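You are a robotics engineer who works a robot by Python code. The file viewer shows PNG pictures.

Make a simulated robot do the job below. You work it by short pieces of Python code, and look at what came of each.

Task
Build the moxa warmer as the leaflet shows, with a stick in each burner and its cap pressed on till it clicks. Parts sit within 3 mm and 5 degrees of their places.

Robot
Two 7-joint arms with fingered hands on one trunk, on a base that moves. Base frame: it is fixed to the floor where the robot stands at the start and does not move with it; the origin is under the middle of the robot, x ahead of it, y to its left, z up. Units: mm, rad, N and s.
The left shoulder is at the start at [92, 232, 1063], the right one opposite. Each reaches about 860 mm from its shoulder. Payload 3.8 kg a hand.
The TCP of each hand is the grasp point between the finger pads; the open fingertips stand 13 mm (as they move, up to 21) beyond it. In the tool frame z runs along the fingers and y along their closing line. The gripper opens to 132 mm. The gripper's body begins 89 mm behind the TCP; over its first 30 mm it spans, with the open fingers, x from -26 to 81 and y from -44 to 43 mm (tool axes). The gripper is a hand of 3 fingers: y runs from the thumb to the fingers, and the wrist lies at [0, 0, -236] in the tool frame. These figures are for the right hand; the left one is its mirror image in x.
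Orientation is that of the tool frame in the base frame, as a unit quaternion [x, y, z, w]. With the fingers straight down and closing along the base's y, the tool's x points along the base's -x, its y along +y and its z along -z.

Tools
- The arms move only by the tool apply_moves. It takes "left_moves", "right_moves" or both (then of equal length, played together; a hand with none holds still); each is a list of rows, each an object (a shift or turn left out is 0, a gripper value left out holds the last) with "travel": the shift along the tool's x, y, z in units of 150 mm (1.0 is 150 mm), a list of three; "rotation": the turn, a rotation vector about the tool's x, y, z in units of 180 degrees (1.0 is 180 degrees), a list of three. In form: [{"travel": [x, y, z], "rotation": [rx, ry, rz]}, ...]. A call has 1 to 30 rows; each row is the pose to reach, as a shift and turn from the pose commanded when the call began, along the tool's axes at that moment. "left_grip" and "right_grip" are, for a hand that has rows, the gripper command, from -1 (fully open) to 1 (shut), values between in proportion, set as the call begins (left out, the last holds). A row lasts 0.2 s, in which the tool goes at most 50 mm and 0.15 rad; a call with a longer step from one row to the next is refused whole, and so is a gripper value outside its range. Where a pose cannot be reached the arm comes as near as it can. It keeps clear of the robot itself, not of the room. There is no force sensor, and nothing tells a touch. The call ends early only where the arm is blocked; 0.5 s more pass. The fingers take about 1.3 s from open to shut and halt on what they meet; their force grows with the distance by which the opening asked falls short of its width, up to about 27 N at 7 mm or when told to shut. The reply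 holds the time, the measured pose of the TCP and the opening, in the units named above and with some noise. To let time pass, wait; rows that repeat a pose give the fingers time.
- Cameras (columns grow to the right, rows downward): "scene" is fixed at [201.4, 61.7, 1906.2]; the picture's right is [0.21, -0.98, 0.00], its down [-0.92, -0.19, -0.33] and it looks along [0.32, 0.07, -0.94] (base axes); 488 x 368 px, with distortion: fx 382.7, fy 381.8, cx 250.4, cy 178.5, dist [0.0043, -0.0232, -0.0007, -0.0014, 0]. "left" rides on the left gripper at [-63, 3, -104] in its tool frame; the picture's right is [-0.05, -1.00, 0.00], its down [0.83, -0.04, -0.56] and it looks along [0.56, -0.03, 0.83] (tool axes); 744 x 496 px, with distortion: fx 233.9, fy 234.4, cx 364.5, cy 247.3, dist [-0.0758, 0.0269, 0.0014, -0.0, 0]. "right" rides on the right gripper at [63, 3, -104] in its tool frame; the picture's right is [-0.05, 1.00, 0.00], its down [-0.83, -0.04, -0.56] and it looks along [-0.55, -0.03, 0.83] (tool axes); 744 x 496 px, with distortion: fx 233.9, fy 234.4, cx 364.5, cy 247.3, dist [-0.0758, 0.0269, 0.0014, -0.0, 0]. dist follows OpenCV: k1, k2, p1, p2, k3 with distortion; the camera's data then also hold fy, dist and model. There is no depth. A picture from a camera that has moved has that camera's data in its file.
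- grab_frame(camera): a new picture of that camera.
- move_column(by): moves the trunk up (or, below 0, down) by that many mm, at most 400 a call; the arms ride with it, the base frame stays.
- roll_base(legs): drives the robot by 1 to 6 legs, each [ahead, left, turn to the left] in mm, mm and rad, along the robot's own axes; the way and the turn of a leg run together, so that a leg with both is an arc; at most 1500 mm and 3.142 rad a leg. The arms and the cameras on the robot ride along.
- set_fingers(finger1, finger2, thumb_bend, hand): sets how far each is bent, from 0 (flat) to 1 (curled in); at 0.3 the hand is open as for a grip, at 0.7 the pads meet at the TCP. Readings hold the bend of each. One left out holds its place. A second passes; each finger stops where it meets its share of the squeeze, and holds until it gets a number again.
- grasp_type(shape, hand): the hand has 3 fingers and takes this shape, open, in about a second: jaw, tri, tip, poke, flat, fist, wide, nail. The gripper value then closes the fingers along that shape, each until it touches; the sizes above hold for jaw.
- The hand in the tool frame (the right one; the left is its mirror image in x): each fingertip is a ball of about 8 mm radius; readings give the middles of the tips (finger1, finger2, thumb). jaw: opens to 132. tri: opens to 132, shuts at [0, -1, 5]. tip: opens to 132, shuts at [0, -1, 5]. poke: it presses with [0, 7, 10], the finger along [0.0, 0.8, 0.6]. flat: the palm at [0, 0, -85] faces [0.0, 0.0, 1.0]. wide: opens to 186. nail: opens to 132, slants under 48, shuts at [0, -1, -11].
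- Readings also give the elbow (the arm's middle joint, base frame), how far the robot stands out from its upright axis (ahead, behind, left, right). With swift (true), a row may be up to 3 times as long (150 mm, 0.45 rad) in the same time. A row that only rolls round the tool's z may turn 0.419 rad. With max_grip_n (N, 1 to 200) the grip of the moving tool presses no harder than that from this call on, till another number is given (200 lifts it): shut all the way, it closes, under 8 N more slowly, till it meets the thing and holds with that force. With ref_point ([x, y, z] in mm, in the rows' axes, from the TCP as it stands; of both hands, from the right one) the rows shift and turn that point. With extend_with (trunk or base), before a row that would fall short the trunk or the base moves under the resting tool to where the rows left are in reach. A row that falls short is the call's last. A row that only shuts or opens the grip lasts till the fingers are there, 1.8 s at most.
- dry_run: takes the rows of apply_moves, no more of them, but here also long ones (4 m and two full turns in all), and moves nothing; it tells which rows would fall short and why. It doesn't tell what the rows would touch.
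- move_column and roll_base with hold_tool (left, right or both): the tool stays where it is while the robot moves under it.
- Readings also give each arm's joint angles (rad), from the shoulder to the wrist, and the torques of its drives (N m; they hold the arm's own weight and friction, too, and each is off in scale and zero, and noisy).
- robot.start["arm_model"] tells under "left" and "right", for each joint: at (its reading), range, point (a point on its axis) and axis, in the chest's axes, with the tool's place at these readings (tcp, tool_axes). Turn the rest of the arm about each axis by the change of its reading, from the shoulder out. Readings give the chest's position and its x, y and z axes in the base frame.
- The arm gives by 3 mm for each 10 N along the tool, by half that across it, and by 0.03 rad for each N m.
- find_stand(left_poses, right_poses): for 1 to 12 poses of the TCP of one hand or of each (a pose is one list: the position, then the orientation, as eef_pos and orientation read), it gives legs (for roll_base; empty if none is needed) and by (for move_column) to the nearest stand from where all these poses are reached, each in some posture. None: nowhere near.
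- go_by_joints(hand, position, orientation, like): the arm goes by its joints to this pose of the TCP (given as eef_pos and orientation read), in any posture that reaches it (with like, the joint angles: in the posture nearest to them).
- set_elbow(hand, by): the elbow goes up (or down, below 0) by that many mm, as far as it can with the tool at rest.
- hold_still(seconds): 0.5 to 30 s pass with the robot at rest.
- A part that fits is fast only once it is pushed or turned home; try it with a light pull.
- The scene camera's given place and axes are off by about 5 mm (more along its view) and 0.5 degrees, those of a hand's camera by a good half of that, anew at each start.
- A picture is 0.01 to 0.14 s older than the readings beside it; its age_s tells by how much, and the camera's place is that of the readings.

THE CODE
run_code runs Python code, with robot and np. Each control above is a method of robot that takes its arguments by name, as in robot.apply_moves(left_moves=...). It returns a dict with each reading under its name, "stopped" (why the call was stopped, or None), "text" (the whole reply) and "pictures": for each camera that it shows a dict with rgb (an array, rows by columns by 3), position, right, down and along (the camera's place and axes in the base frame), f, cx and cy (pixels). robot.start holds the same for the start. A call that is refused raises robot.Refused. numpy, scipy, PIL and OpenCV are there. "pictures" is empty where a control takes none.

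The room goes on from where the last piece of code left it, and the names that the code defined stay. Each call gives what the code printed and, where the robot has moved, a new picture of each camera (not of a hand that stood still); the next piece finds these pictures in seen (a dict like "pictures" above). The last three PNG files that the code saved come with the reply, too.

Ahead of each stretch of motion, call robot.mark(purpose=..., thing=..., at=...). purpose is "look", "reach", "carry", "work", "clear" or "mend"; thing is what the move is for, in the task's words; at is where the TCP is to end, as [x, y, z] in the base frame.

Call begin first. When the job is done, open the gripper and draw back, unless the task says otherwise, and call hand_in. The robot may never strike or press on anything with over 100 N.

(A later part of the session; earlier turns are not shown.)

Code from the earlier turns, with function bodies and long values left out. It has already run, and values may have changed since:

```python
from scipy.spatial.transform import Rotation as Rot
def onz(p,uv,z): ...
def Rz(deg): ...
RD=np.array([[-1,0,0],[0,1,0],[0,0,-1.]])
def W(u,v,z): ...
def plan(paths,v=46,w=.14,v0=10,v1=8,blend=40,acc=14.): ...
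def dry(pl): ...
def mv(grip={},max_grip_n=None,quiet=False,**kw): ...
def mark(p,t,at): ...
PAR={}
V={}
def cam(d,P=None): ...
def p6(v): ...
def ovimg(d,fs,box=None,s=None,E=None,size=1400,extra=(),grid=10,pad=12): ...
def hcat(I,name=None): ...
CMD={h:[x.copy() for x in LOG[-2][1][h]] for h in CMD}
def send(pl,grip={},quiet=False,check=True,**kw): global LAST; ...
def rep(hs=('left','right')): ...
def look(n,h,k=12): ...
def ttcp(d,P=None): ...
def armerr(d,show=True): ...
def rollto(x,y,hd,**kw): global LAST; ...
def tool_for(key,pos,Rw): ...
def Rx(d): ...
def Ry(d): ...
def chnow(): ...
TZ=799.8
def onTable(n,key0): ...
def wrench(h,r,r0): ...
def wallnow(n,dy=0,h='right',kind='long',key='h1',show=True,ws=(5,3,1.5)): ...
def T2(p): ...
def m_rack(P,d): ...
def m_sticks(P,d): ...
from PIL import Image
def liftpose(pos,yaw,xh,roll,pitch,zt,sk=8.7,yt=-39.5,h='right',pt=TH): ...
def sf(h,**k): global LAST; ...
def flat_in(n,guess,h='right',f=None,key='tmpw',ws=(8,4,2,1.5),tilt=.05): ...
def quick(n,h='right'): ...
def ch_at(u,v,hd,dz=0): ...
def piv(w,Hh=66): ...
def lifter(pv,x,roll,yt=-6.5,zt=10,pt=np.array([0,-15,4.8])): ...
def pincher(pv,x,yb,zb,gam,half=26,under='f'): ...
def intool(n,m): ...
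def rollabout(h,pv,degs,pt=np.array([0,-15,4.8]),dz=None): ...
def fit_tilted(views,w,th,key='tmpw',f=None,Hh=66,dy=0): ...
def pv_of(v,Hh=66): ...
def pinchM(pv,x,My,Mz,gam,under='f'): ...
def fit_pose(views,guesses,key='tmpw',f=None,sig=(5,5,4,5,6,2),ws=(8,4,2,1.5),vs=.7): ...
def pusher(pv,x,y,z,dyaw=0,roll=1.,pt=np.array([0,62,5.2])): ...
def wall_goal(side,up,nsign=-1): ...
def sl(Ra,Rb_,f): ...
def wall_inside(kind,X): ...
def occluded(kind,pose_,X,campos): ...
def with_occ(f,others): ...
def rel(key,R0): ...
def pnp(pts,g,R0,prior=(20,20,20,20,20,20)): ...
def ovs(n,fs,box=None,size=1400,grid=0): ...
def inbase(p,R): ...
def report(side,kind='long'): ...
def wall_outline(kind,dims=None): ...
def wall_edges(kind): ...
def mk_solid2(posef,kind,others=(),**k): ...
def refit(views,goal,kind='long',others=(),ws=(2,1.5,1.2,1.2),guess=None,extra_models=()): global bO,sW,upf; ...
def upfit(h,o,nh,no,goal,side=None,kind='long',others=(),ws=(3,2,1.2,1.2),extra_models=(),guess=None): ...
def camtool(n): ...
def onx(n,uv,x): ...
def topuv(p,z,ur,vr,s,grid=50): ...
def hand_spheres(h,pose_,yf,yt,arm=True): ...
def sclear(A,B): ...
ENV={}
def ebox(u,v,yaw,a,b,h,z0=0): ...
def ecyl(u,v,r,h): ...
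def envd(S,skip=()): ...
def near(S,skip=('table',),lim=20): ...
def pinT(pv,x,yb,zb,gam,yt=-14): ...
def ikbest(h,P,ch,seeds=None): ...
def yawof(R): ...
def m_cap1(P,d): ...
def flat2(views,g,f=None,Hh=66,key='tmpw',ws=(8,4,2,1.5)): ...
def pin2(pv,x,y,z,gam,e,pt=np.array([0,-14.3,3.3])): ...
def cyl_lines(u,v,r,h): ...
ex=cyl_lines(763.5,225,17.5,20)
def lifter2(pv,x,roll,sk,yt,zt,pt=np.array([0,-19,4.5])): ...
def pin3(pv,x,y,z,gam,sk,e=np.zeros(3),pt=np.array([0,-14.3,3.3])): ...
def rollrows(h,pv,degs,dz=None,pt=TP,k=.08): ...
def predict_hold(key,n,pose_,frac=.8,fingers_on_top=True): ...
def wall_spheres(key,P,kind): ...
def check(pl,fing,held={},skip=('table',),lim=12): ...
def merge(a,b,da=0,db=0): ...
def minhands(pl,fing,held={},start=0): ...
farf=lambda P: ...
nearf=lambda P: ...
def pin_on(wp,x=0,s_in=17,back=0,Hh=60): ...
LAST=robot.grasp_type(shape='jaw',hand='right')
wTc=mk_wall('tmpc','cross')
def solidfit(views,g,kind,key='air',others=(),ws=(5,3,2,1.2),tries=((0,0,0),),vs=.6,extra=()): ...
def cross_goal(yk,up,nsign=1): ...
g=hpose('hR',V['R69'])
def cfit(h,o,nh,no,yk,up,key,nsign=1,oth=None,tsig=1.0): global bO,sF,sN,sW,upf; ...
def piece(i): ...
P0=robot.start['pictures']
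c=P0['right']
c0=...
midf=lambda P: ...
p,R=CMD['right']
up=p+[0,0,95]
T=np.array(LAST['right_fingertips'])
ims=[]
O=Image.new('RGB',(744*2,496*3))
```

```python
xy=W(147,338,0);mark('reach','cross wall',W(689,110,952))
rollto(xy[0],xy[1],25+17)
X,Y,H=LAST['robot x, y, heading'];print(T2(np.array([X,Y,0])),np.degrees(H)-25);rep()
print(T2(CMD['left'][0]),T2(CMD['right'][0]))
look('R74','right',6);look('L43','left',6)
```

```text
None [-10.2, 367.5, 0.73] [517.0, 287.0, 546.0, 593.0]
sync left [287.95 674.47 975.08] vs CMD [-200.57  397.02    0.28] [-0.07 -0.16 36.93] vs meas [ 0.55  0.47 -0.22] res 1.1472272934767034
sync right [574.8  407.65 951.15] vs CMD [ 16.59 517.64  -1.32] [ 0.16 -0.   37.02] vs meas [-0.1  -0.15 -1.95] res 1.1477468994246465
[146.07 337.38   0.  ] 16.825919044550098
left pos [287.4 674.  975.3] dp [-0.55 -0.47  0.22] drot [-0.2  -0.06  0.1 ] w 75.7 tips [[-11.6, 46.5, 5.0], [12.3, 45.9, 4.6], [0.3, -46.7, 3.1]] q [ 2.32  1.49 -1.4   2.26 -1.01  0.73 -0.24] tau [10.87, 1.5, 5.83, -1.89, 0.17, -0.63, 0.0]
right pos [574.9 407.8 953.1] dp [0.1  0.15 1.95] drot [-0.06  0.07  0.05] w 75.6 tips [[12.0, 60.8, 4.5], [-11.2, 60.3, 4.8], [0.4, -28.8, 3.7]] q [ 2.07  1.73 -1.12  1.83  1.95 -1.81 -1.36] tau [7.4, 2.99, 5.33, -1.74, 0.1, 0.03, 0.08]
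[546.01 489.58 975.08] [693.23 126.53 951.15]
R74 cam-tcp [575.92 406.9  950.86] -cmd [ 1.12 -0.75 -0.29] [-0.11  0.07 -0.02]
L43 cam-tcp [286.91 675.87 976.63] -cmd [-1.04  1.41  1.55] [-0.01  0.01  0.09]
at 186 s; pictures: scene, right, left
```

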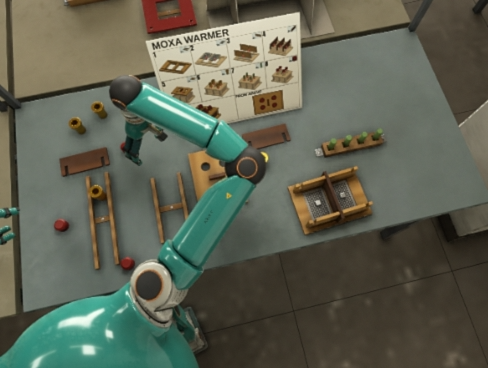

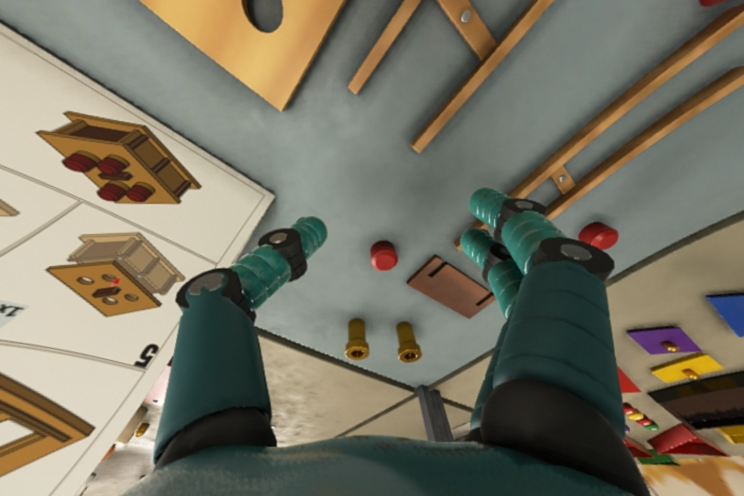

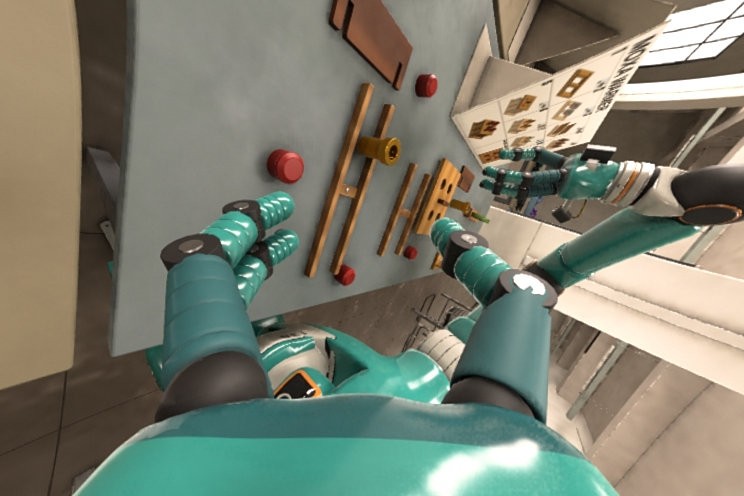

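```python
ENV['leaf']=ebox(900,-133,0,238,420,60)
wC_=PAR['crC'].copy();pvC=piv(wC_,60);PT=np.array([0,-17,4.])
LH=lifter2(pvC,-30,-.6,0,-7.5,36,pt=PT)
PL=pincher(pvC,32,100,36,48,half=16)
pr,Rr=CMD['right'];p,R=CMD['left']
wr=[(W(725,290,TZ+105),sl(Rr,LH[1],.85)),LH]
wl=[(W(630,420,TZ+105),sl(R,PL[1],.8)),PL]
a=plan({'right':wr},v1=5,blend=40);b=plan({'left':wl},v1=5,blend=40);pl=merge(a,b);r=dry(pl)
fing={'left':(16,-34),'right':(60.5,-29)}
check(pl,fing);print(minhands(pl,fing))
for ro in(0,14,27):
    L=lifter2(pvC,-30,ro,0,-7.5-.08*ro,8,pt=PT);print(ro,ikbest('right',L,chnow()))
    for y,z in((100,36),(78,11.5),(60,11.5),(43,10.5)):
        A=hand_spheres('right',L,58,-18);B=hand_spheres('left',pincher(pvC,32,y,z,48,half=16),16,-34);print('  ',y,sclear(A,B),near(A,skip=('table','crC')),near(B,skip=('table','crC')))
```

```text
11 rows: every row is in reach
left fingertips at the last pose, as now bent (base frame): [[426.0, 637.0, 816.0], [437.0, 616.0, 816.0], [492.0, 659.0, 879.0]]
right fingertips at the last pose, as now bent (base frame): [[512.0, 585.0, 834.0], [501.0, 607.0, 834.0], [586.0, 637.0, 836.0]]
[270.1, 246.1, 213.4, 180.1, 148.1, 118.8, 93.3, 71.9, 47.0, 32.4, 27.1]
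0 (array([ 2.16,  1.1 , -1.53,  1.49,  1.77, -1.46, -2.05]), np.float64(3.5750614313898823e-13), np.float64(0.5515767845103683), array([ 533.16,  327.27, 1076.47]))
   100 (np.float64(28.6), 22, 27) {'r1a': 5.7, 'r1b': 11.0, 'bur2': 18.6} {'r1a': 18.1}
   78 (np.float64(22.4), 14, 0) {'r1a': 5.7, 'r1b': 11.0, 'bur2': 18.6} {'r1a': 8.1}
   60 (np.float64(20.4), 14, 2) {'r1a': 5.7, 'r1b': 11.0, 'bur2': 18.6} {'r1a': 8.9}
   43 (np.float64(14.4), 47, 33) {'r1a': 5.7, 'r1b': 11.0, 'bur2': 18.6} {'r1a': 9.8}
14 (array([ 2.2 ,  0.97, -1.65,  1.15,  2.04, -1.59, -2.28]), np.float64(4.3334364781112953e-13), np.float64(0.41544473175268704), array([ 521.54,  368.63, 1077.76]))
   100 (np.float64(30.3), 19, 26) {'bur2': 9.0, 'r1a': 14.3, 'r1b': 18.7} {'r1a': 18.1}
   78 (np.float64(26.0), 20, 32) {'bur2': 9.0, 'r1a': 14.3, 'r1b': 18.7} {'r1a': 8.1}
   60 (np.float64(23.6), 13, 1) {'bur2': 9.0, 'r1a': 14.3, 'r1b': 18.7} {'r1a': 8.9}
   43 (np.float64(21.5), 13, 5) {'bur2': 9.0, 'r1a': 14.3, 'r1b': 18.7} {'r1a': 9.8}
27 (array([ 2.21,  0.76, -1.84,  0.7 ,  2.31, -1.81, -2.54]), np.float64(4.2451434921752734e-14), np.float64(0.20067267841355174), array([ 496.18,  428.4 , 1062.63]))
   100 (np.float64(32.6), 16, 26) {'bur2': 1.8} {'r1a': 18.1}
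   78 (np.float64(28.1), 18, 31) {'bur2': 1.8} {'r1a': 8.1}
   60 (np.float64(25.7), 20, 33) {'bur2': 1.8} {'r1a': 8.9}
   43 (np.float64(24.5), 22, 33) {'bur2': 1.8} {'r1a': 9.8}
at 186 s; pictures: scene
```

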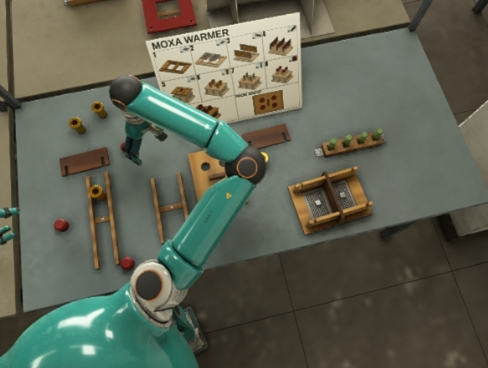

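```python
SK=-8;XT=-42
for ro in(0,14,27):
    L=lifter2(pvC,XT,ro,SK,-7.5-.08*ro,8,pt=PT);A=hand_spheres('right',L,58,-18);print(ro,near(A,skip=('table','crC')),ikbest('right',L,chnow())[1:3])
LH=lifter2(pvC,XT,-.6,SK,-7.5,36,pt=PT)
wr=[(W(725,290,TZ+105),sl(Rr,LH[1],.85)),LH]
a=plan({'right':wr},v1=5,blend=40);pl=merge(a,b);r=dry(pl);assert 'every row' in r['text']
check(pl,fing);assert min(minhands(pl,fing))>15
mark('reach','cross wall',LH[0])
sf('left',finger1=.655,finger2=.655,thumb_bend=.555)
send(pl,max_grip_n=12)
look('R75','right',8);look('L44','left',8)
g=wC_.copy();pv=flat2(['R75','L44'],g,f=wTc,Hh=60,key='tmpc');print(wC_)
ex=cyl_lines(860,357,18,56)+cyl_lines(900,285,18,56)+cyl_lines(627,317,18,56)+cyl_lines(763.5,225,17.5,20)
ovimg(V['R75'],[wTc],box=(100,0,744,420),grid=0,extra=ex).save('a.png');ovimg(V['L44'],[wTc],box=(100,0,744,420),grid=0,extra=ex).save('b.png')
```

```text
0 {'r1a': 8.2, 'r1b': 9.7} (np.float64(4.14877411863299e-13), np.float64(0.55435616473413))
14 {'r1a': 16.6, 'r1b': 17.4} (np.float64(3.738642039034562e-13), np.float64(0.4248061654451478))
27 {'bur2': 13.8} (np.float64(3.884813702380455e-13), np.float64(0.21322318463537315))
11 rows: every row is in reach
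left fingertips at the last pose, as now bent (base frame): [[426.0, 637.0, 816.0], [437.0, 616.0, 816.0], [492.0, 659.0, 879.0]]
right fingertips at the last pose, as now bent (base frame): [[511.0, 584.0, 834.0], [504.0, 607.0, 834.0], [592.0, 625.0, 836.0]]
sf {'finger1': 0.655, 'finger2': 0.655, 'thumb_bend': 0.555} None [ 26.9   5.9  26.5   5.9 -33.7   4.4] [0.58, 0.58, 0.55]
right pos [565.8 616.2 839.6] dp [ 1.11  0.8  -0.02] drot [-0.26 -0.04  0.15] w 75.6 tips [[12.0, 60.8, 4.5], [-11.2, 60.3, 4.8], [0.4, -28.8, 3.7]] q [ 2.    1.1  -1.21  1.5   1.64 -1.66 -1.9 ] tau [14.84, 5.12, 6.04, -0.11, 0.09, -0.07, 0.11]
left pos [457.5 641.6 850.3] dp [-1.25  0.82  0.08] drot [-0.01  0.01  0.22] w 36.5 tips [[-12.4, 16.0, 5.4], [11.9, 16.2, 4.8], [-0.8, -33.7, 4.4]] q [ 2.42  0.54 -1.66  1.89 -2.1   1.29  1.79] tau [16.46, 4.14, 6.66, -1.36, -0.49, 0.07, 0.07]
R75 cam-tcp [566.31 615.32 841.03] -cmd [ 1.62 -0.07  1.41] [-0.2  -0.04  0.19]
L44 cam-tcp [458.5  642.56 850.52] -cmd [-0.25  1.77  0.29] [0.11 0.02 0.2 ]
Traceback (most recent call last):
  File "code144", line 12, in <module>
    g=wC_.copy();pv=flat2(['R75','L44'],g,f=wTc,Hh=60,key='tmpc');print(wC_)
                    ~~~~~^^^^^^^^^^^^^^^^^^^^^^^^^^^^^^^^^^^^^^^^
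  File "code103", line 14, in flat2
    setp(key,g,[5,5,.05,3,.05,.05]);fit([(n,f or wT) for n in views],[key]+['v_'+n for n in views],ws=ws,verbose=1)
    ~~~~^^^^^^^^^^^^^^^^^^^^^^^^^^^
  File "code13", line 7, in setp
    if sig is not None: PRI[name]=(PAR[name].copy(),np.broadcast_to(np.array(sig,float),PAR[name].shape).copy())
                                                    ~~~~~~~~~~~~~~~^^^^^^^^^^^^^^^^^^^^^^^^^^^^^^^^^^^^^
ValueError: operands could not be broadcast together with remapped shapes [original->remapped]: (6,)  and requested shape (4,)
at 190 s; pictures: scene, right, left
```

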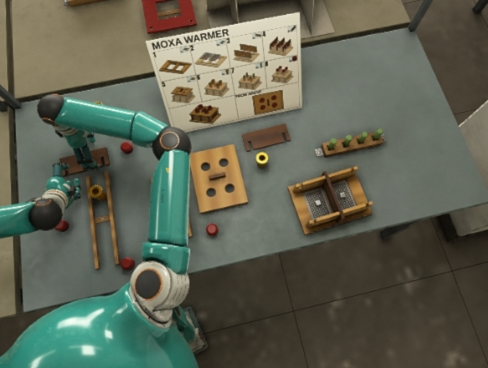

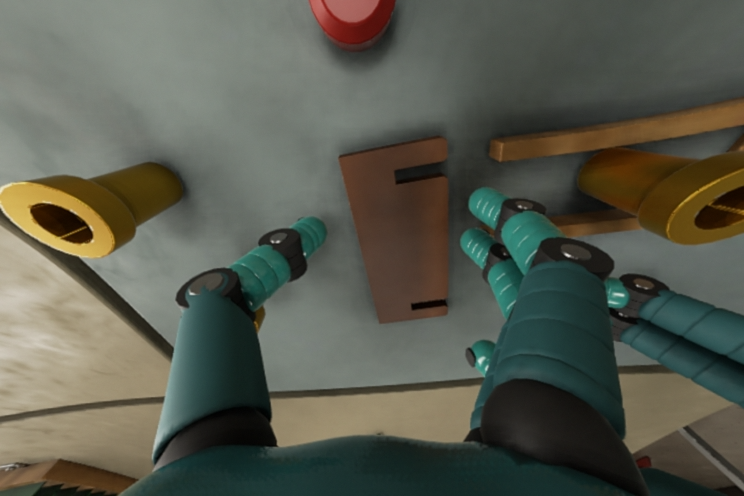

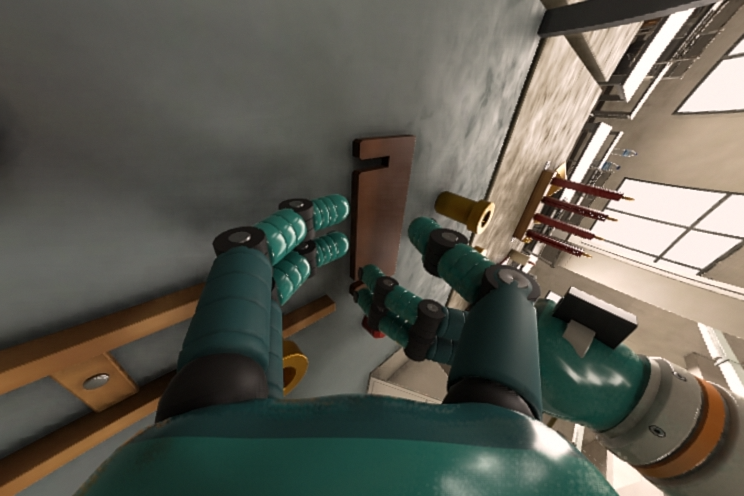

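```python
g=np.r_[wC_[:4],0,0];pv=flat2(['R75','L44'],g,f=wTc,Hh=60,key='tmpc');print(wC_)
ex=cyl_lines(860,357,18,56)+cyl_lines(900,285,18,56)+cyl_lines(627,317,18,56)+cyl_lines(763.5,225,17.5,20)
ovimg(V['R75'],[wTc],box=(0,0,744,420),grid=0,extra=ex).save('a.png');ovimg(V['L44'],[wTc],box=(200,80,600,380),grid=0,extra=ex).save('b.png')
```

```text
R75/m_wall n=121/128 med=0.11; L44/m_wall n=101/128 med=0.15
  tmpc [529.33 641.06 807.64 117.59   0.01  -0.01] +- [0.62 0.61 0.05 0.12 0.05 0.05]
R75 [-42.89  70.69  34.2  -19.97  67.05  33.83 -43.5  -19.65  35.87]
R75 true [566.22 616.1  839.08] err [ 1.52  0.7  -0.54] [-0.24 -0.07  0.18]
L44 [ 45.59 100.67  36.31  21.29 101.13  36.6   34.09  64.39  70.33]
L44 true [458.69 641.61 850.82] err [-0.06  0.83  0.6 ] [ 0.07 -0.02  0.16]
[528.04 640.94 807.64 117.64]
at 190 s; pictures: a.png, b.png
```

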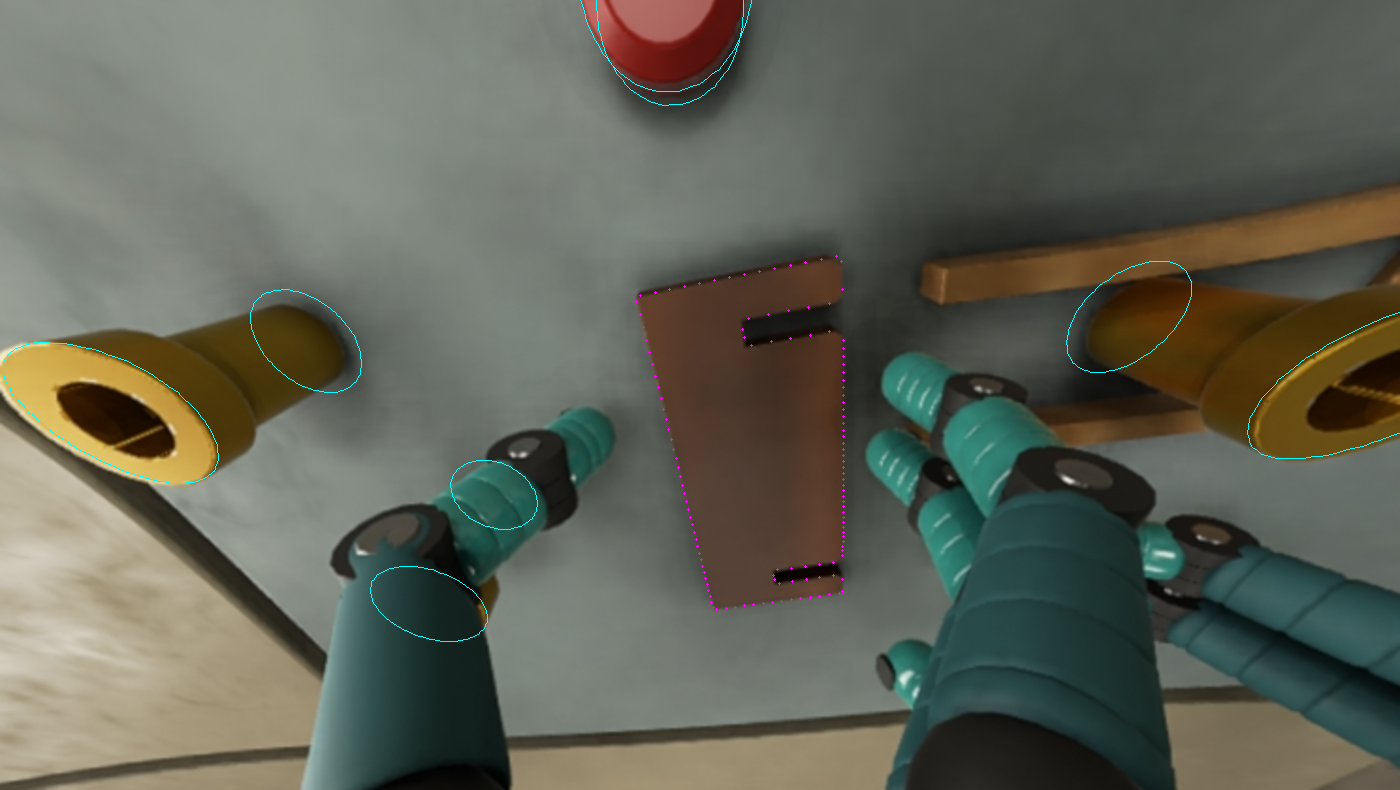

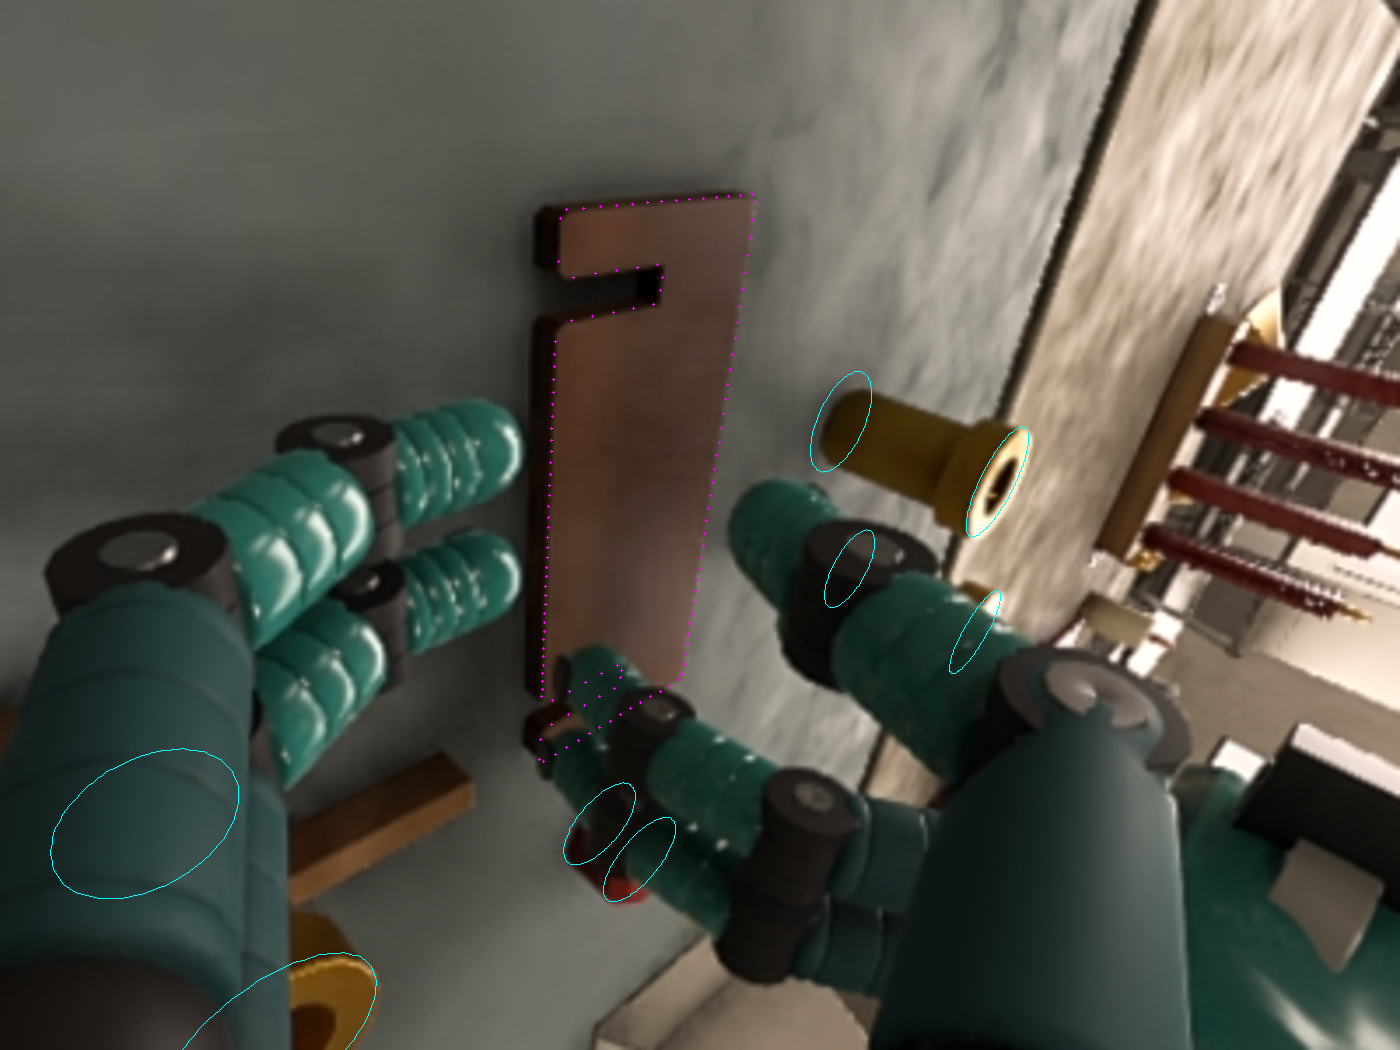

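```python
wflat=PAR['tmpc'].copy();pv=piv(wflat,60);yw=pv[1][:,1];xw=pv[1][:,0]
eR,_=armerr(V['R75']);eL,_=armerr(V['L44'])
pr,Rr=CMD['right'];sh=2.7*yw
PL=pincher(pv,31,80,12.6,48,half=16);PL=(PL[0]-eL,PL[1])
pl=plan({'right':[(pr+sh-[0,0,12],Rr),(pr+sh-[0,0,24.6],Rr)],'left':[PL]},v=12,v1=3,blend=4)
mark('reach','cross wall',pl['right'][-1][0])
send(pl,quiet=True)
look('R76','right',4);pv=flat2(['R76'],wflat,f=wTc,Hh=60,key='tmpc');print(LAST['right_bend'])
```

```text
R75 true [566.22 616.1  839.08] err [ 1.52  0.7  -0.54] [-0.24 -0.07  0.18]
L44 true [458.69 641.61 850.82] err [-0.06  0.83  0.6 ] [ 0.07 -0.02  0.16]
R76 cam-tcp [562.6  614.92 815.06] -cmd [0.3  0.77 0.03] [-0.26 -0.08  0.19]
R76/m_wall n=112/128 med=0.19
  tmpc [528.75 640.03 807.64 117.62   0.    -0.03] +- [0.83 0.82 0.05 0.13 0.05 0.05]
R76 [-41.78  73.45   9.56 -18.86  69.81   9.15 -42.42 -16.88  11.23]
R76 true [562.68 614.79 814.43] err [ 0.38  0.64 -0.59] [-0.35 -0.12  0.19]
[0.38, 0.38, 0.58]
at 191 s; pictures: scene, right, left
```

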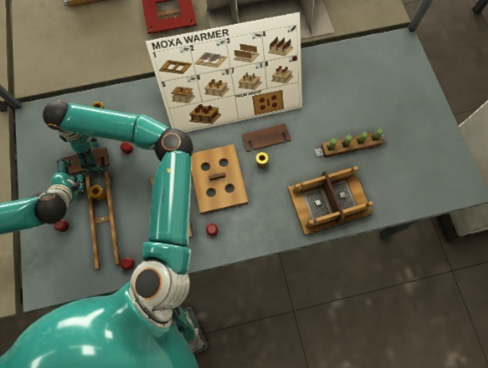

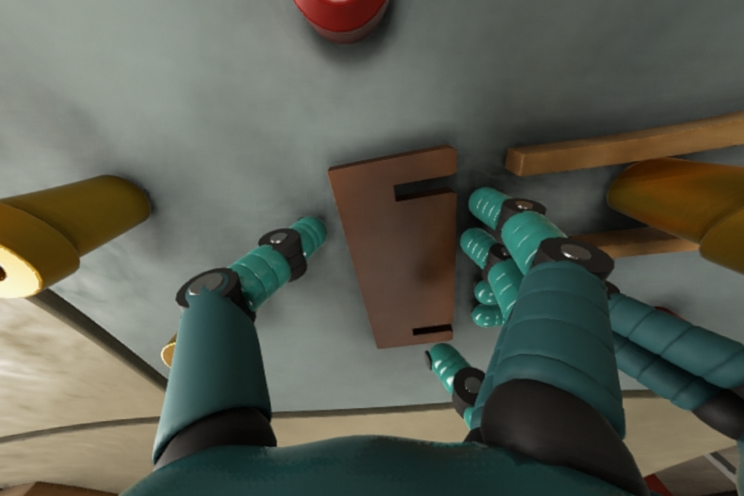

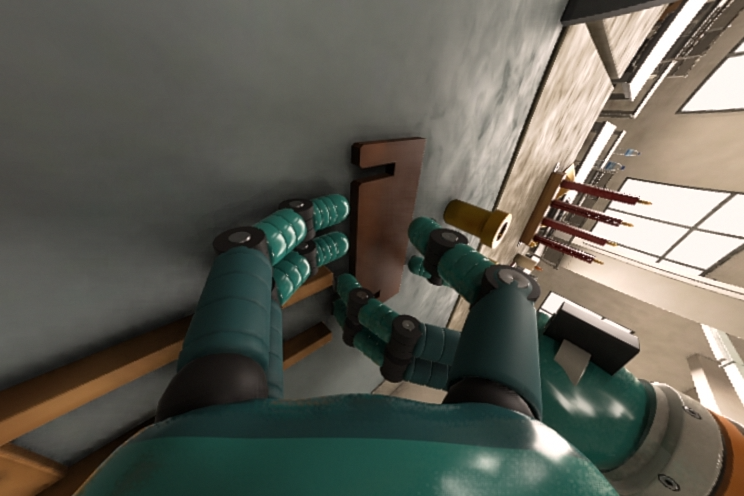

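```python
mark('reach','cross wall',CMD['right'][0]-[0,0,4])
sf('right',thumb_bend=.637,finger1=.412,finger2=.389)
P=rollabout('right',pv,[.9],pt=np.array([0,58,5.]),dz=[-3.1])[0]
send({'right':[P]},quiet=True)
look('R77','right',4);pv=flat2(['R77'],wflat,f=wTc,Hh=60,key='tmpc');print(LAST['right_fingertips'])
```

```text
sf {'thumb_bend': 0.637, 'finger1': 0.412, 'finger2': 0.389} None [ 56.3   5.5  60.3   4.8 -20.9   3.7] [0.41, 0.38, 0.63]
R77 cam-tcp [563.57 614.12 815.  ] -cmd [ 1.19 -0.07  3.97] [ 0.14 -0.38  0.11]
R77/m_wall n=105/128 med=0.21
  tmpc [529.25 639.04 807.65 117.63   0.01  -0.03] +- [0.83 0.82 0.05 0.14 0.05 0.05]
R77 [-42.35  68.53   8.2  -18.81  69.32   8.83 -40.44  -9.66  10.14]
R77 true [563.67 613.99 813.59] err [ 1.3  -0.2   2.57] [ 0.04 -0.43  0.11]
[[12.0, 56.3, 5.5], [-11.2, 60.3, 4.8], [-0.6, -20.9, 3.7]]
at 192 s; pictures: scene, right
```

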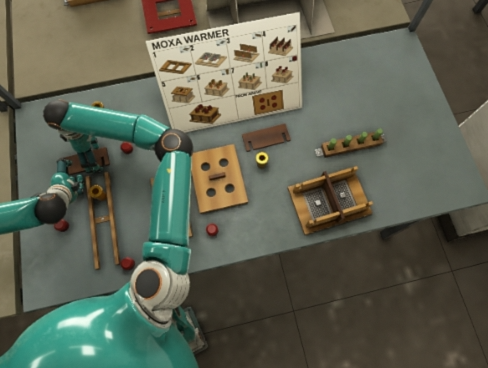

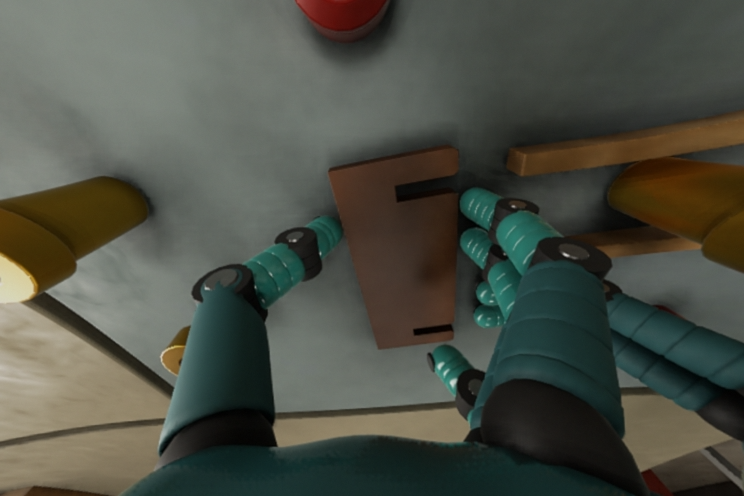

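```python
wflat=PAR['tmpc'].copy();pv=piv(wflat,60)
rows=rollrows('right',pv,[2,5,10,14],dz=[0,.2,.3,.3],pt=np.array([0,-21,3.8]));r=dry({'right':rows+rollrows('right',pv,[19,23,27],pt=np.array([0,-21,3.8]))});assert 'every row' in r['text']
mark('work','cross wall',rows[-1][0])
sf('right',finger1=.5,finger2=.477)
send({'right':rows},check=False)
quick('R78','right');quick('L45','left')
fit_tilted(['R78','L45'],wflat,10,key='tmpc',f=wTc,Hh=60)
hcat([ovimg(V['R78'],[wTc],box=(260,100,540,400),grid=0,size=900),ovimg(V['L45'],[wTc],box=(260,100,520,380),grid=0,size=900)]).save('a.png')
```

```text
7 rows: every row is in reach
right fingertips at the last pose, as now bent (base frame): [[523.0, 589.0, 842.0], [511.0, 610.0, 842.0], [584.0, 622.0, 807.0]]
sf {'finger1': 0.5, 'finger2': 0.477} None [ 48.9   4.7  52.2   5.8 -22.2   3.6] [0.45, 0.43, 0.63]
right pos [565.  616.3 820.6] dp [0.25 0.87 4.37] drot [ 0.34 -0.25 -0.15] w 56.0 tips [[12.5, 48.9, 4.7], [-11.6, 52.2, 5.8], [0.1, -21.1, 4.1]] q [ 1.97  0.97 -1.2   1.18  1.77 -1.78 -2.08] tau [13.06, 3.34, 3.3, 0.14, 0.34, -0.17, 0.06]
inliers 125 [534.18 642.61 816.27 117.43  16.35  -0.34]
R78 tips in wall [-43.2   36.16   1.26 -18.88  36.13   0.1  -40.36 -34.79   4.72]
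L45 tips in wall [ 42.94  52.02 -19.8   18.64  52.54 -19.53  31.66  26.86  23.16]
at 194 s; pictures: scene, right, a.png
```

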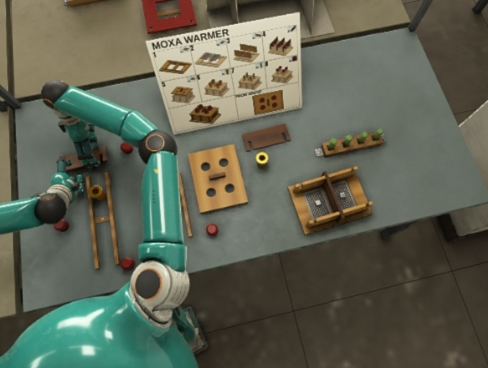

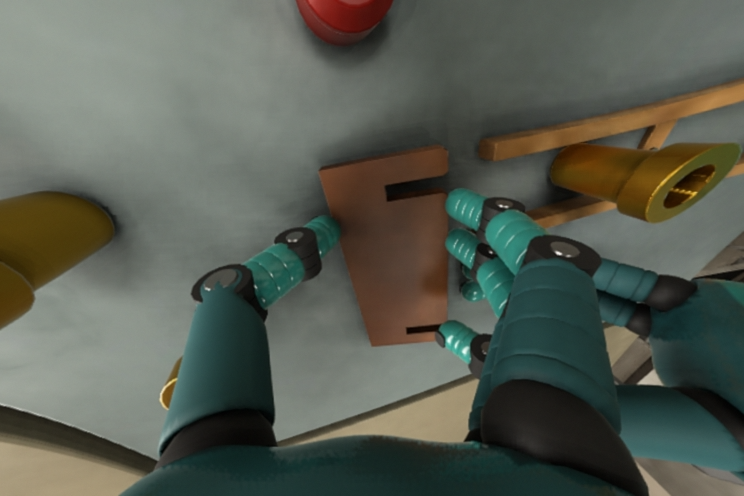

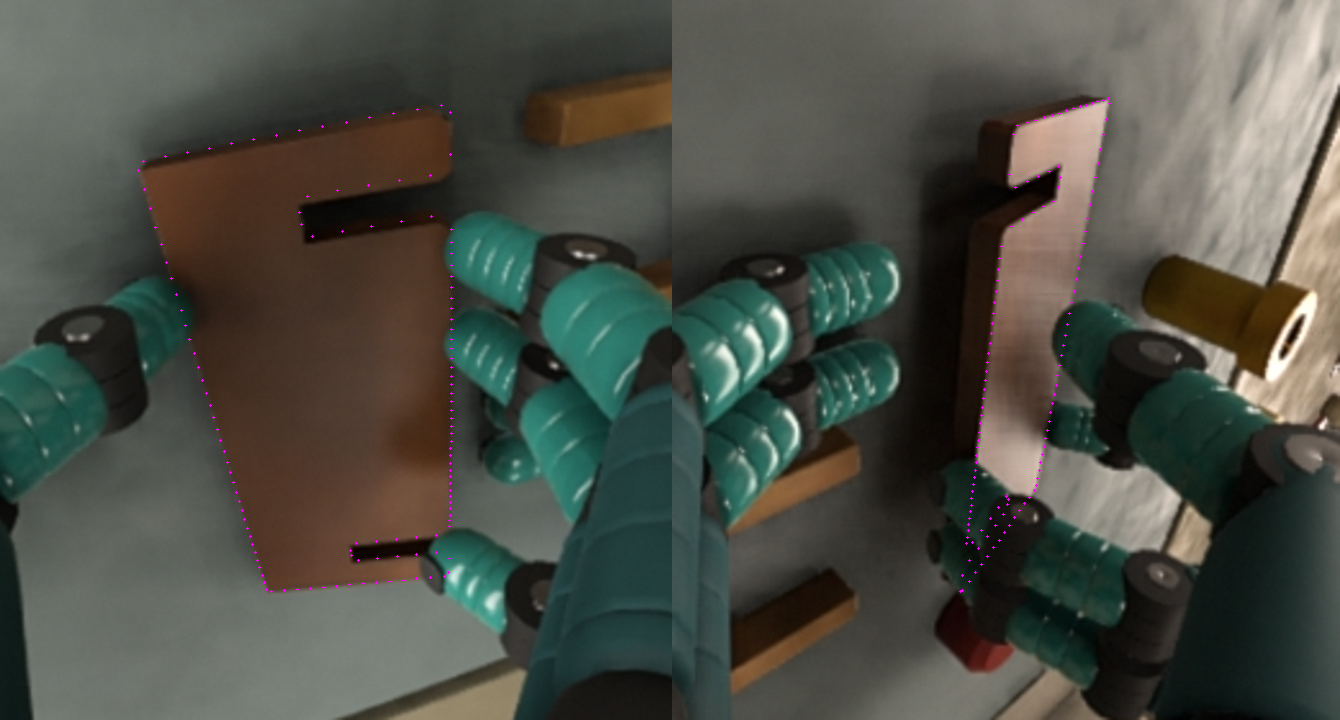

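```python
pv2=pv_of(PAR['tmpc'],60);p,R=CMD['left'];eL,_=armerr(V['L45']);tp,tR=ttcp(V['L45'])
b0=((np.array(V['L45']['tips'])@tR.T+tp-pv2[0])@pv2[1]);print(b0);b0=b0[:2].mean(0)
rowsR=rollrows('right',pv,[4,7,9,9,9],dz=[.3,.5,.5,.5,.5],pt=np.array([0,-21,3.8]))
rowsL=[(p+pv2[1]@(np.array([x,y,z])-b0),R) for x,y,z in((30.5,78,12),(30,68,11.5),(30,57,11.3),(30,49,11.2),(30,45.5,11.2))]
pl={'left':rowsL,'right':rowsR};fing={'left':(16,-34),'right':(51,-21)};check(pl,fing,skip=('table','crC'));assert min(minhands(pl,fing))>10
mark('reach','cross wall',rowsL[-1][0])
send(pl)
look('R79','right',4);look('L46','left',4)
fit_tilted(['R79','L46'],wflat,25,key='tmpc',f=wTc,Hh=60,dy=-3)
hcat([ovimg(V['R79'],[wTc],box=(260,100,540,400),grid=0,size=900),ovimg(V['L46'],[wTc],box=(260,80,520,380),grid=0,size=900)]).save('a.png')
```

```text
L45 true [478.22 648.06 826.88] err [-0.08 -0.45  0.66] [ 0.17 -0.08  0.09]
[[42.94 81.99 12.36]
 [18.64 82.44 12.62]
 [31.43 45.77 46.44]]
0 [('left', {'r1a': 5.8})]
1 [('left', {'r1a': 5.6})]
2 [('left', {'r1a': 6.1})]
3 [('left', {'r1a': 7.0})]
4 [('left', {'r1a': 7.1})]
left pos [511.2 664.5 826.4] dp [-0.05 -0.22  1.47] drot [ 0.06 -0.16  0.21] w 36.5 tips [[-12.4, 16.0, 5.4], [11.9, 16.2, 4.8], [-0.8, -33.7, 4.4]] q [ 2.34  0.48 -1.68  1.66 -2.13  1.19  1.66] tau [17.1, 4.0, 6.31, -1.55, -0.58, -0.05, 0.14]
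right pos [567.2 616.8 822. ] dp [0.38 0.29 2.37] drot [ 0.19 -0.46 -0.02] w 55.0 tips [[12.5, 48.9, 4.7], [-11.6, 52.2, 5.8], [-0.6, -20.7, 3.9]] q [ 1.99  0.86 -1.21  0.9   1.82 -1.92 -2.21] tau [14.28, 3.94, 3.14, 0.53, 0.26, -0.18, 0.1]
R79 cam-tcp [566.76 616.57 822.67] -cmd [-0.06  0.06  3.04] [ 0.01 -0.23 -0.08]
L46 cam-tcp [511.64 667.62 826.38] -cmd [0.39 2.9  1.46] [0.13 0.03 0.15]
inliers 129 [536.08 644.64 821.18 116.67  26.24  -0.05]
R79 tips in wall [-43.41  36.38   0.92 -19.09  36.54  -0.38 -39.2  -34.16   5.62]
L46 tips in wall [ 41.96  14.46 -17.94  17.65  14.7  -17.75  30.94  -3.22  28.66]
at 196 s; pictures: scene, right, left, a.png
```

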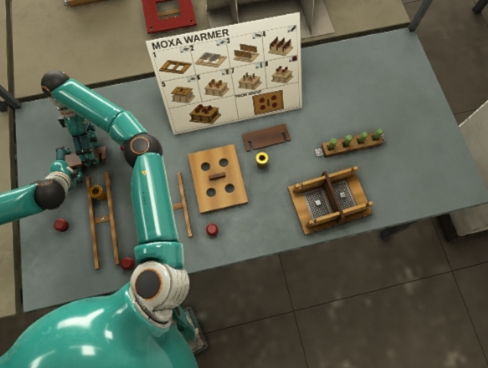

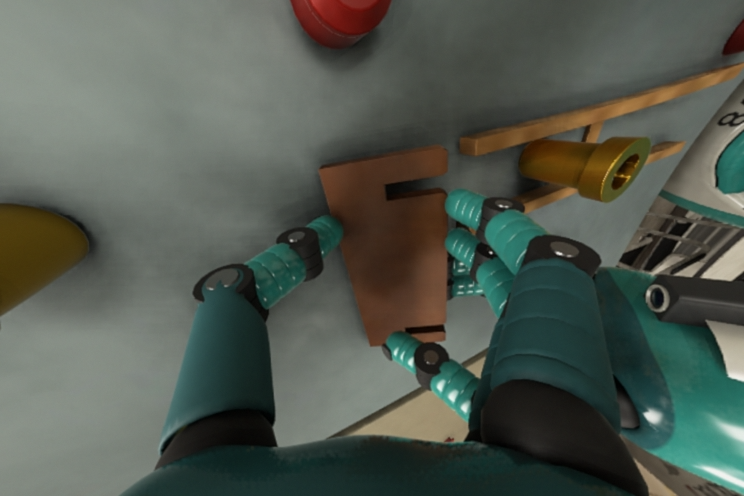

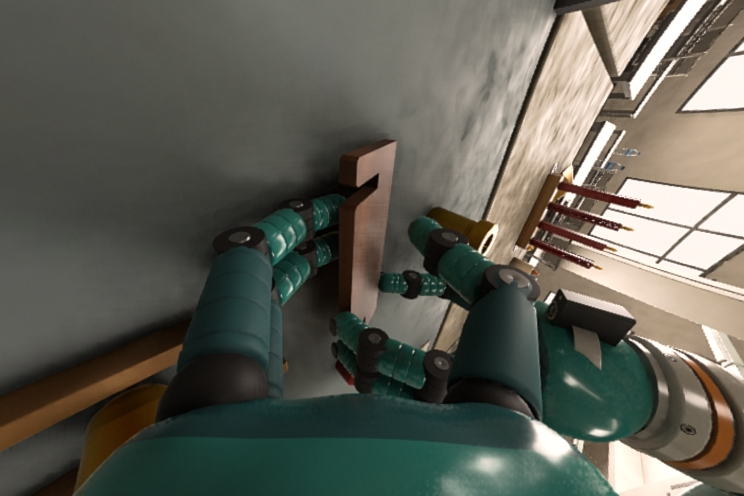

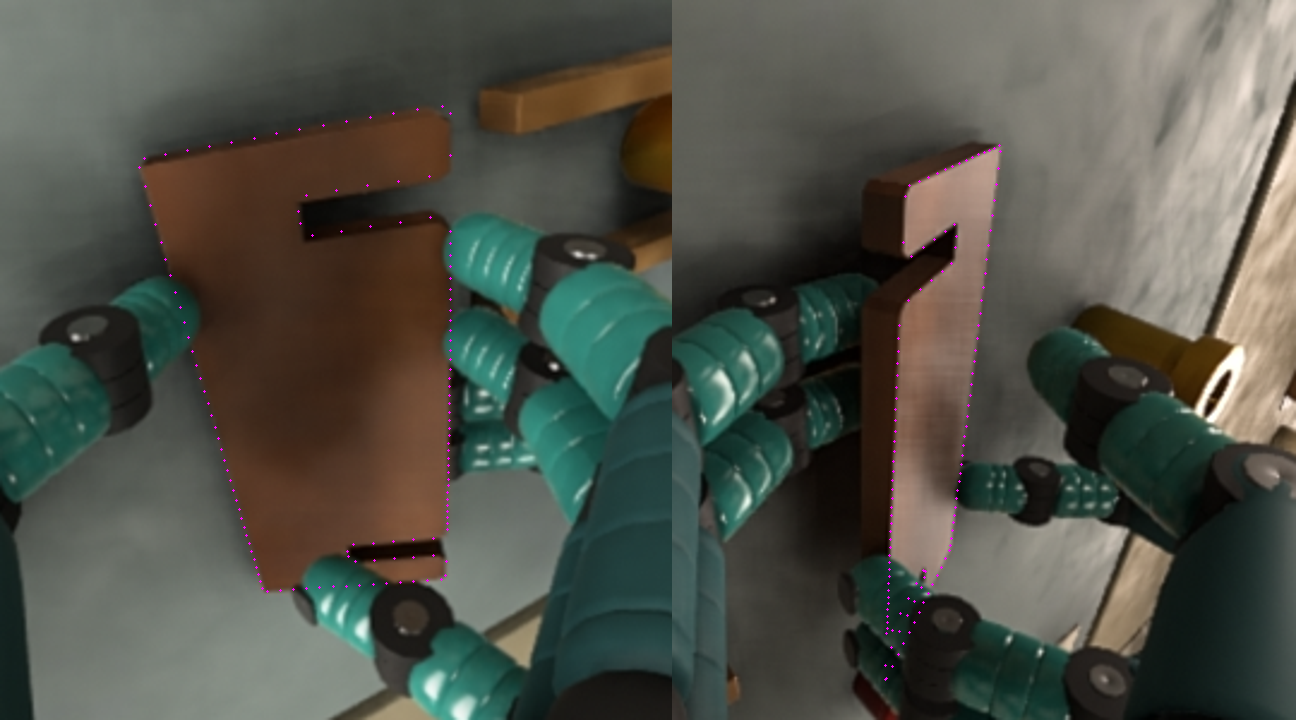

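```python
p,R=CMD['left'];pv2=pv_of(PAR['tmpc'],60);dv=-3.6*pv2[1][:,1]
mark('reach','cross wall',p+dv)
send({'left':[(p+dv,R)]},quiet=True)
sf('left',thumb_bend=.77)
T=np.array(LAST['left_fingertips'])
if T[:2,1].mean()-T[2,1]>29: LAST=robot.hold_still(seconds=.5);T=np.array(LAST['left_fingertips']);print(T)
assert 19<T[:2,1].mean()-T[2,1]<29
mark('clear','cross wall',CMD['right'][0])
sf('right',finger1=.385,finger2=.365,thumb_bend=.61)
print(LAST['left_fingertips'])
look('R80','right',4);look('L47','left',4)
g=PAR['tmpc'].copy();fit_pose(['R80','L47'],[g,g+[0,0,1,0,3,0],g+[0,0,-1,-3,-2,0]],key='tmpc',f=wTc)
hcat([ovimg(V['R80'],[wTc],box=(260,100,540,400),grid=0,size=900),ovimg(V['L47'],[wTc],box=(260,80,520,380),grid=0,size=900)]).save('a.png')
```

```text
sf {'thumb_bend': 0.77} None [16.   5.4 16.2  4.8 -6.7  0.4] [0.65, 0.65, 0.69]
sf {'finger1': 0.385, 'finger2': 0.365, 'thumb_bend': 0.61} None [ 60.    6.3  63.1   6.4 -22.6   4.6] [0.39, 0.37, 0.62]
[[-12.7, 19.7, 6.7], [12.7, 19.0, 5.6], [-0.3, -0.2, -0.1]]
R80 cam-tcp [567.89 617.56 824.6 ] -cmd [1.07 1.05 4.97] [ 0.2  -0.34 -0.14]
L47 cam-tcp [514.15 667.69 827.08] -cmd [-0.32  1.35  2.15] [ 0.13 -0.21  0.13]
inliers 134 [531.99 641.84 818.68 115.94  19.74  -0.09]
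R80 tips in wall [-41.57  42.63   9.86 -18.07  43.06   9.5  -38.8  -40.8    6.91]
L47 tips in wall [ 42.36  11.15 -14.15  16.97  11.08 -12.73  30.3    7.46   6.75]
at 199 s; pictures: scene, right, left, a.png
```

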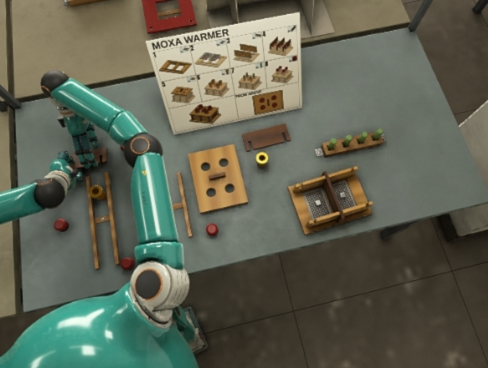

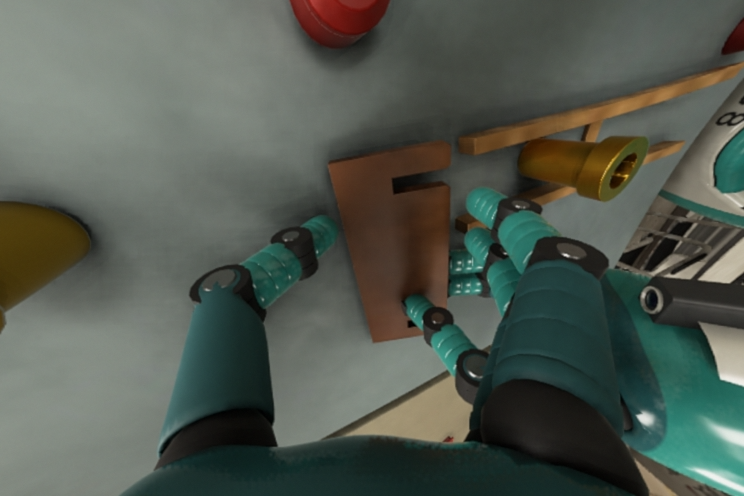

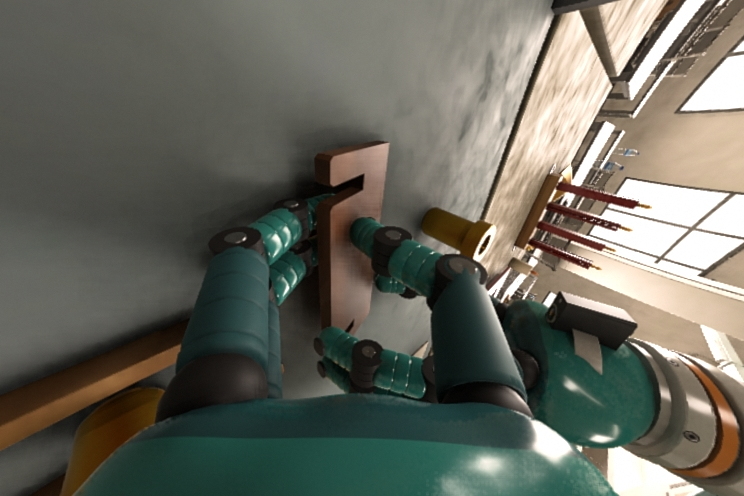

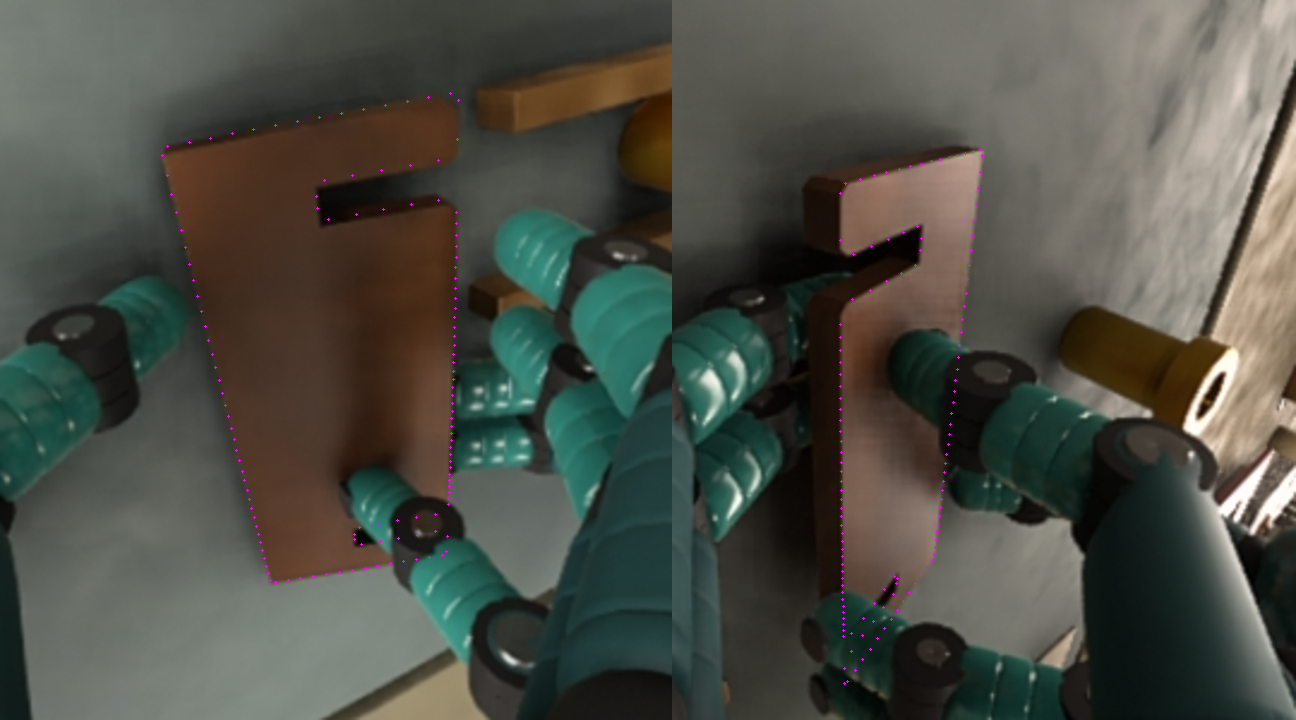

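```python
predict_hold('hL','L47',p6(PAR['tmpc']))
HW=(W(650,320,TZ+175),Rz(25+5)@Rx(-5));HL=tool_for('hL',*HW);PH=pin_on(HW,back=45)
print(T2(HL[0]),Rot.from_matrix(HL[1]@RD.T).as_euler('ZYX',degrees=True))
p,R=CMD['left'];pr,Rr=CMD['right']
wl=[(p+W(-2,0,12),R),(p+W(-10,0,55),sl(R,HL[1],.08)),(W(680,385,TZ+150),sl(R,HL[1],.6)),HL]
wr=[(pr+[0,0,35],Rr),(pr+W(0,-50,100),sl(Rr,PH[1],.25)),(W(680,200,TZ+165),sl(Rr,PH[1],.7)),PH]
a=plan({'left':wl},w=.145,blend=[6,20,40]);b=plan({'right':wr},w=.145,blend=[15,35,35],v1=6)
print(len(a['left']),len(b['right']))
pl=merge(a,b,3,0);r=dry(pl);fing={'left':(19,0),'right':(55,-25)};held={'left':lambda P:wall_spheres('hL',P,'cross')}
check(pl,fing,held,skip=('crC','table'));m=minhands(pl,fing,held);print(m)
print(ikbest('left',HL,chnow()),ikbest('right',PH,chnow()),ikbest('right',pin_on(HW),chnow()),sep='\n')
```

```text
settle deg 10.72894466524337
[678.61 331.98 980.68] [ 31.82  -1.53 -75.25]
14 15
17 rows: every row is in reach
left fingertips at the last pose, as now bent (base frame): [[486.0, 594.0, 961.0], [465.0, 581.0, 961.0], [475.0, 588.0, 982.0]]
right fingertips at the last pose, as now bent (base frame): [[469.0, 514.0, 1036.0], [490.0, 526.0, 1039.0], [484.0, 513.0, 953.0]]
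0 [('left', {'r1a': 6.7})]
1 [('left', {'r1a': 6.7})]
2 [('left', {'r1a': 6.7})]
[15.1, 29.4, 38.9, 52.2, 46.3, 43.9, 48.2, 57.1, 68.7, 74.2, 73.0, 65.7, 52.3, 38.9, 30.1, 28.0, 26.9]
(array([ 1.7 ,  0.63, -0.72,  1.58, -1.15,  0.9 , -0.74]), np.float64(1.758935055894847e-13), np.float64(0.9294660631798659), array([ 90.13, 864.95, 925.04]))
(array([ 0.76,  0.82,  0.54,  1.97,  2.11, -1.43, -0.7 ]), np.float64(1.9005169277916812e-13), np.float64(0.5454645029741894), array([443.35, 161.48, 789.59]))
(array([ 0.79,  0.8 ,  0.42,  2.03,  2.04, -1.31, -0.67]), np.float64(3.244896712503399e-13), np.float64(0.48581058483816086), array([446.18, 174.02, 787.82]))
at 199 s; pictures: scene
```

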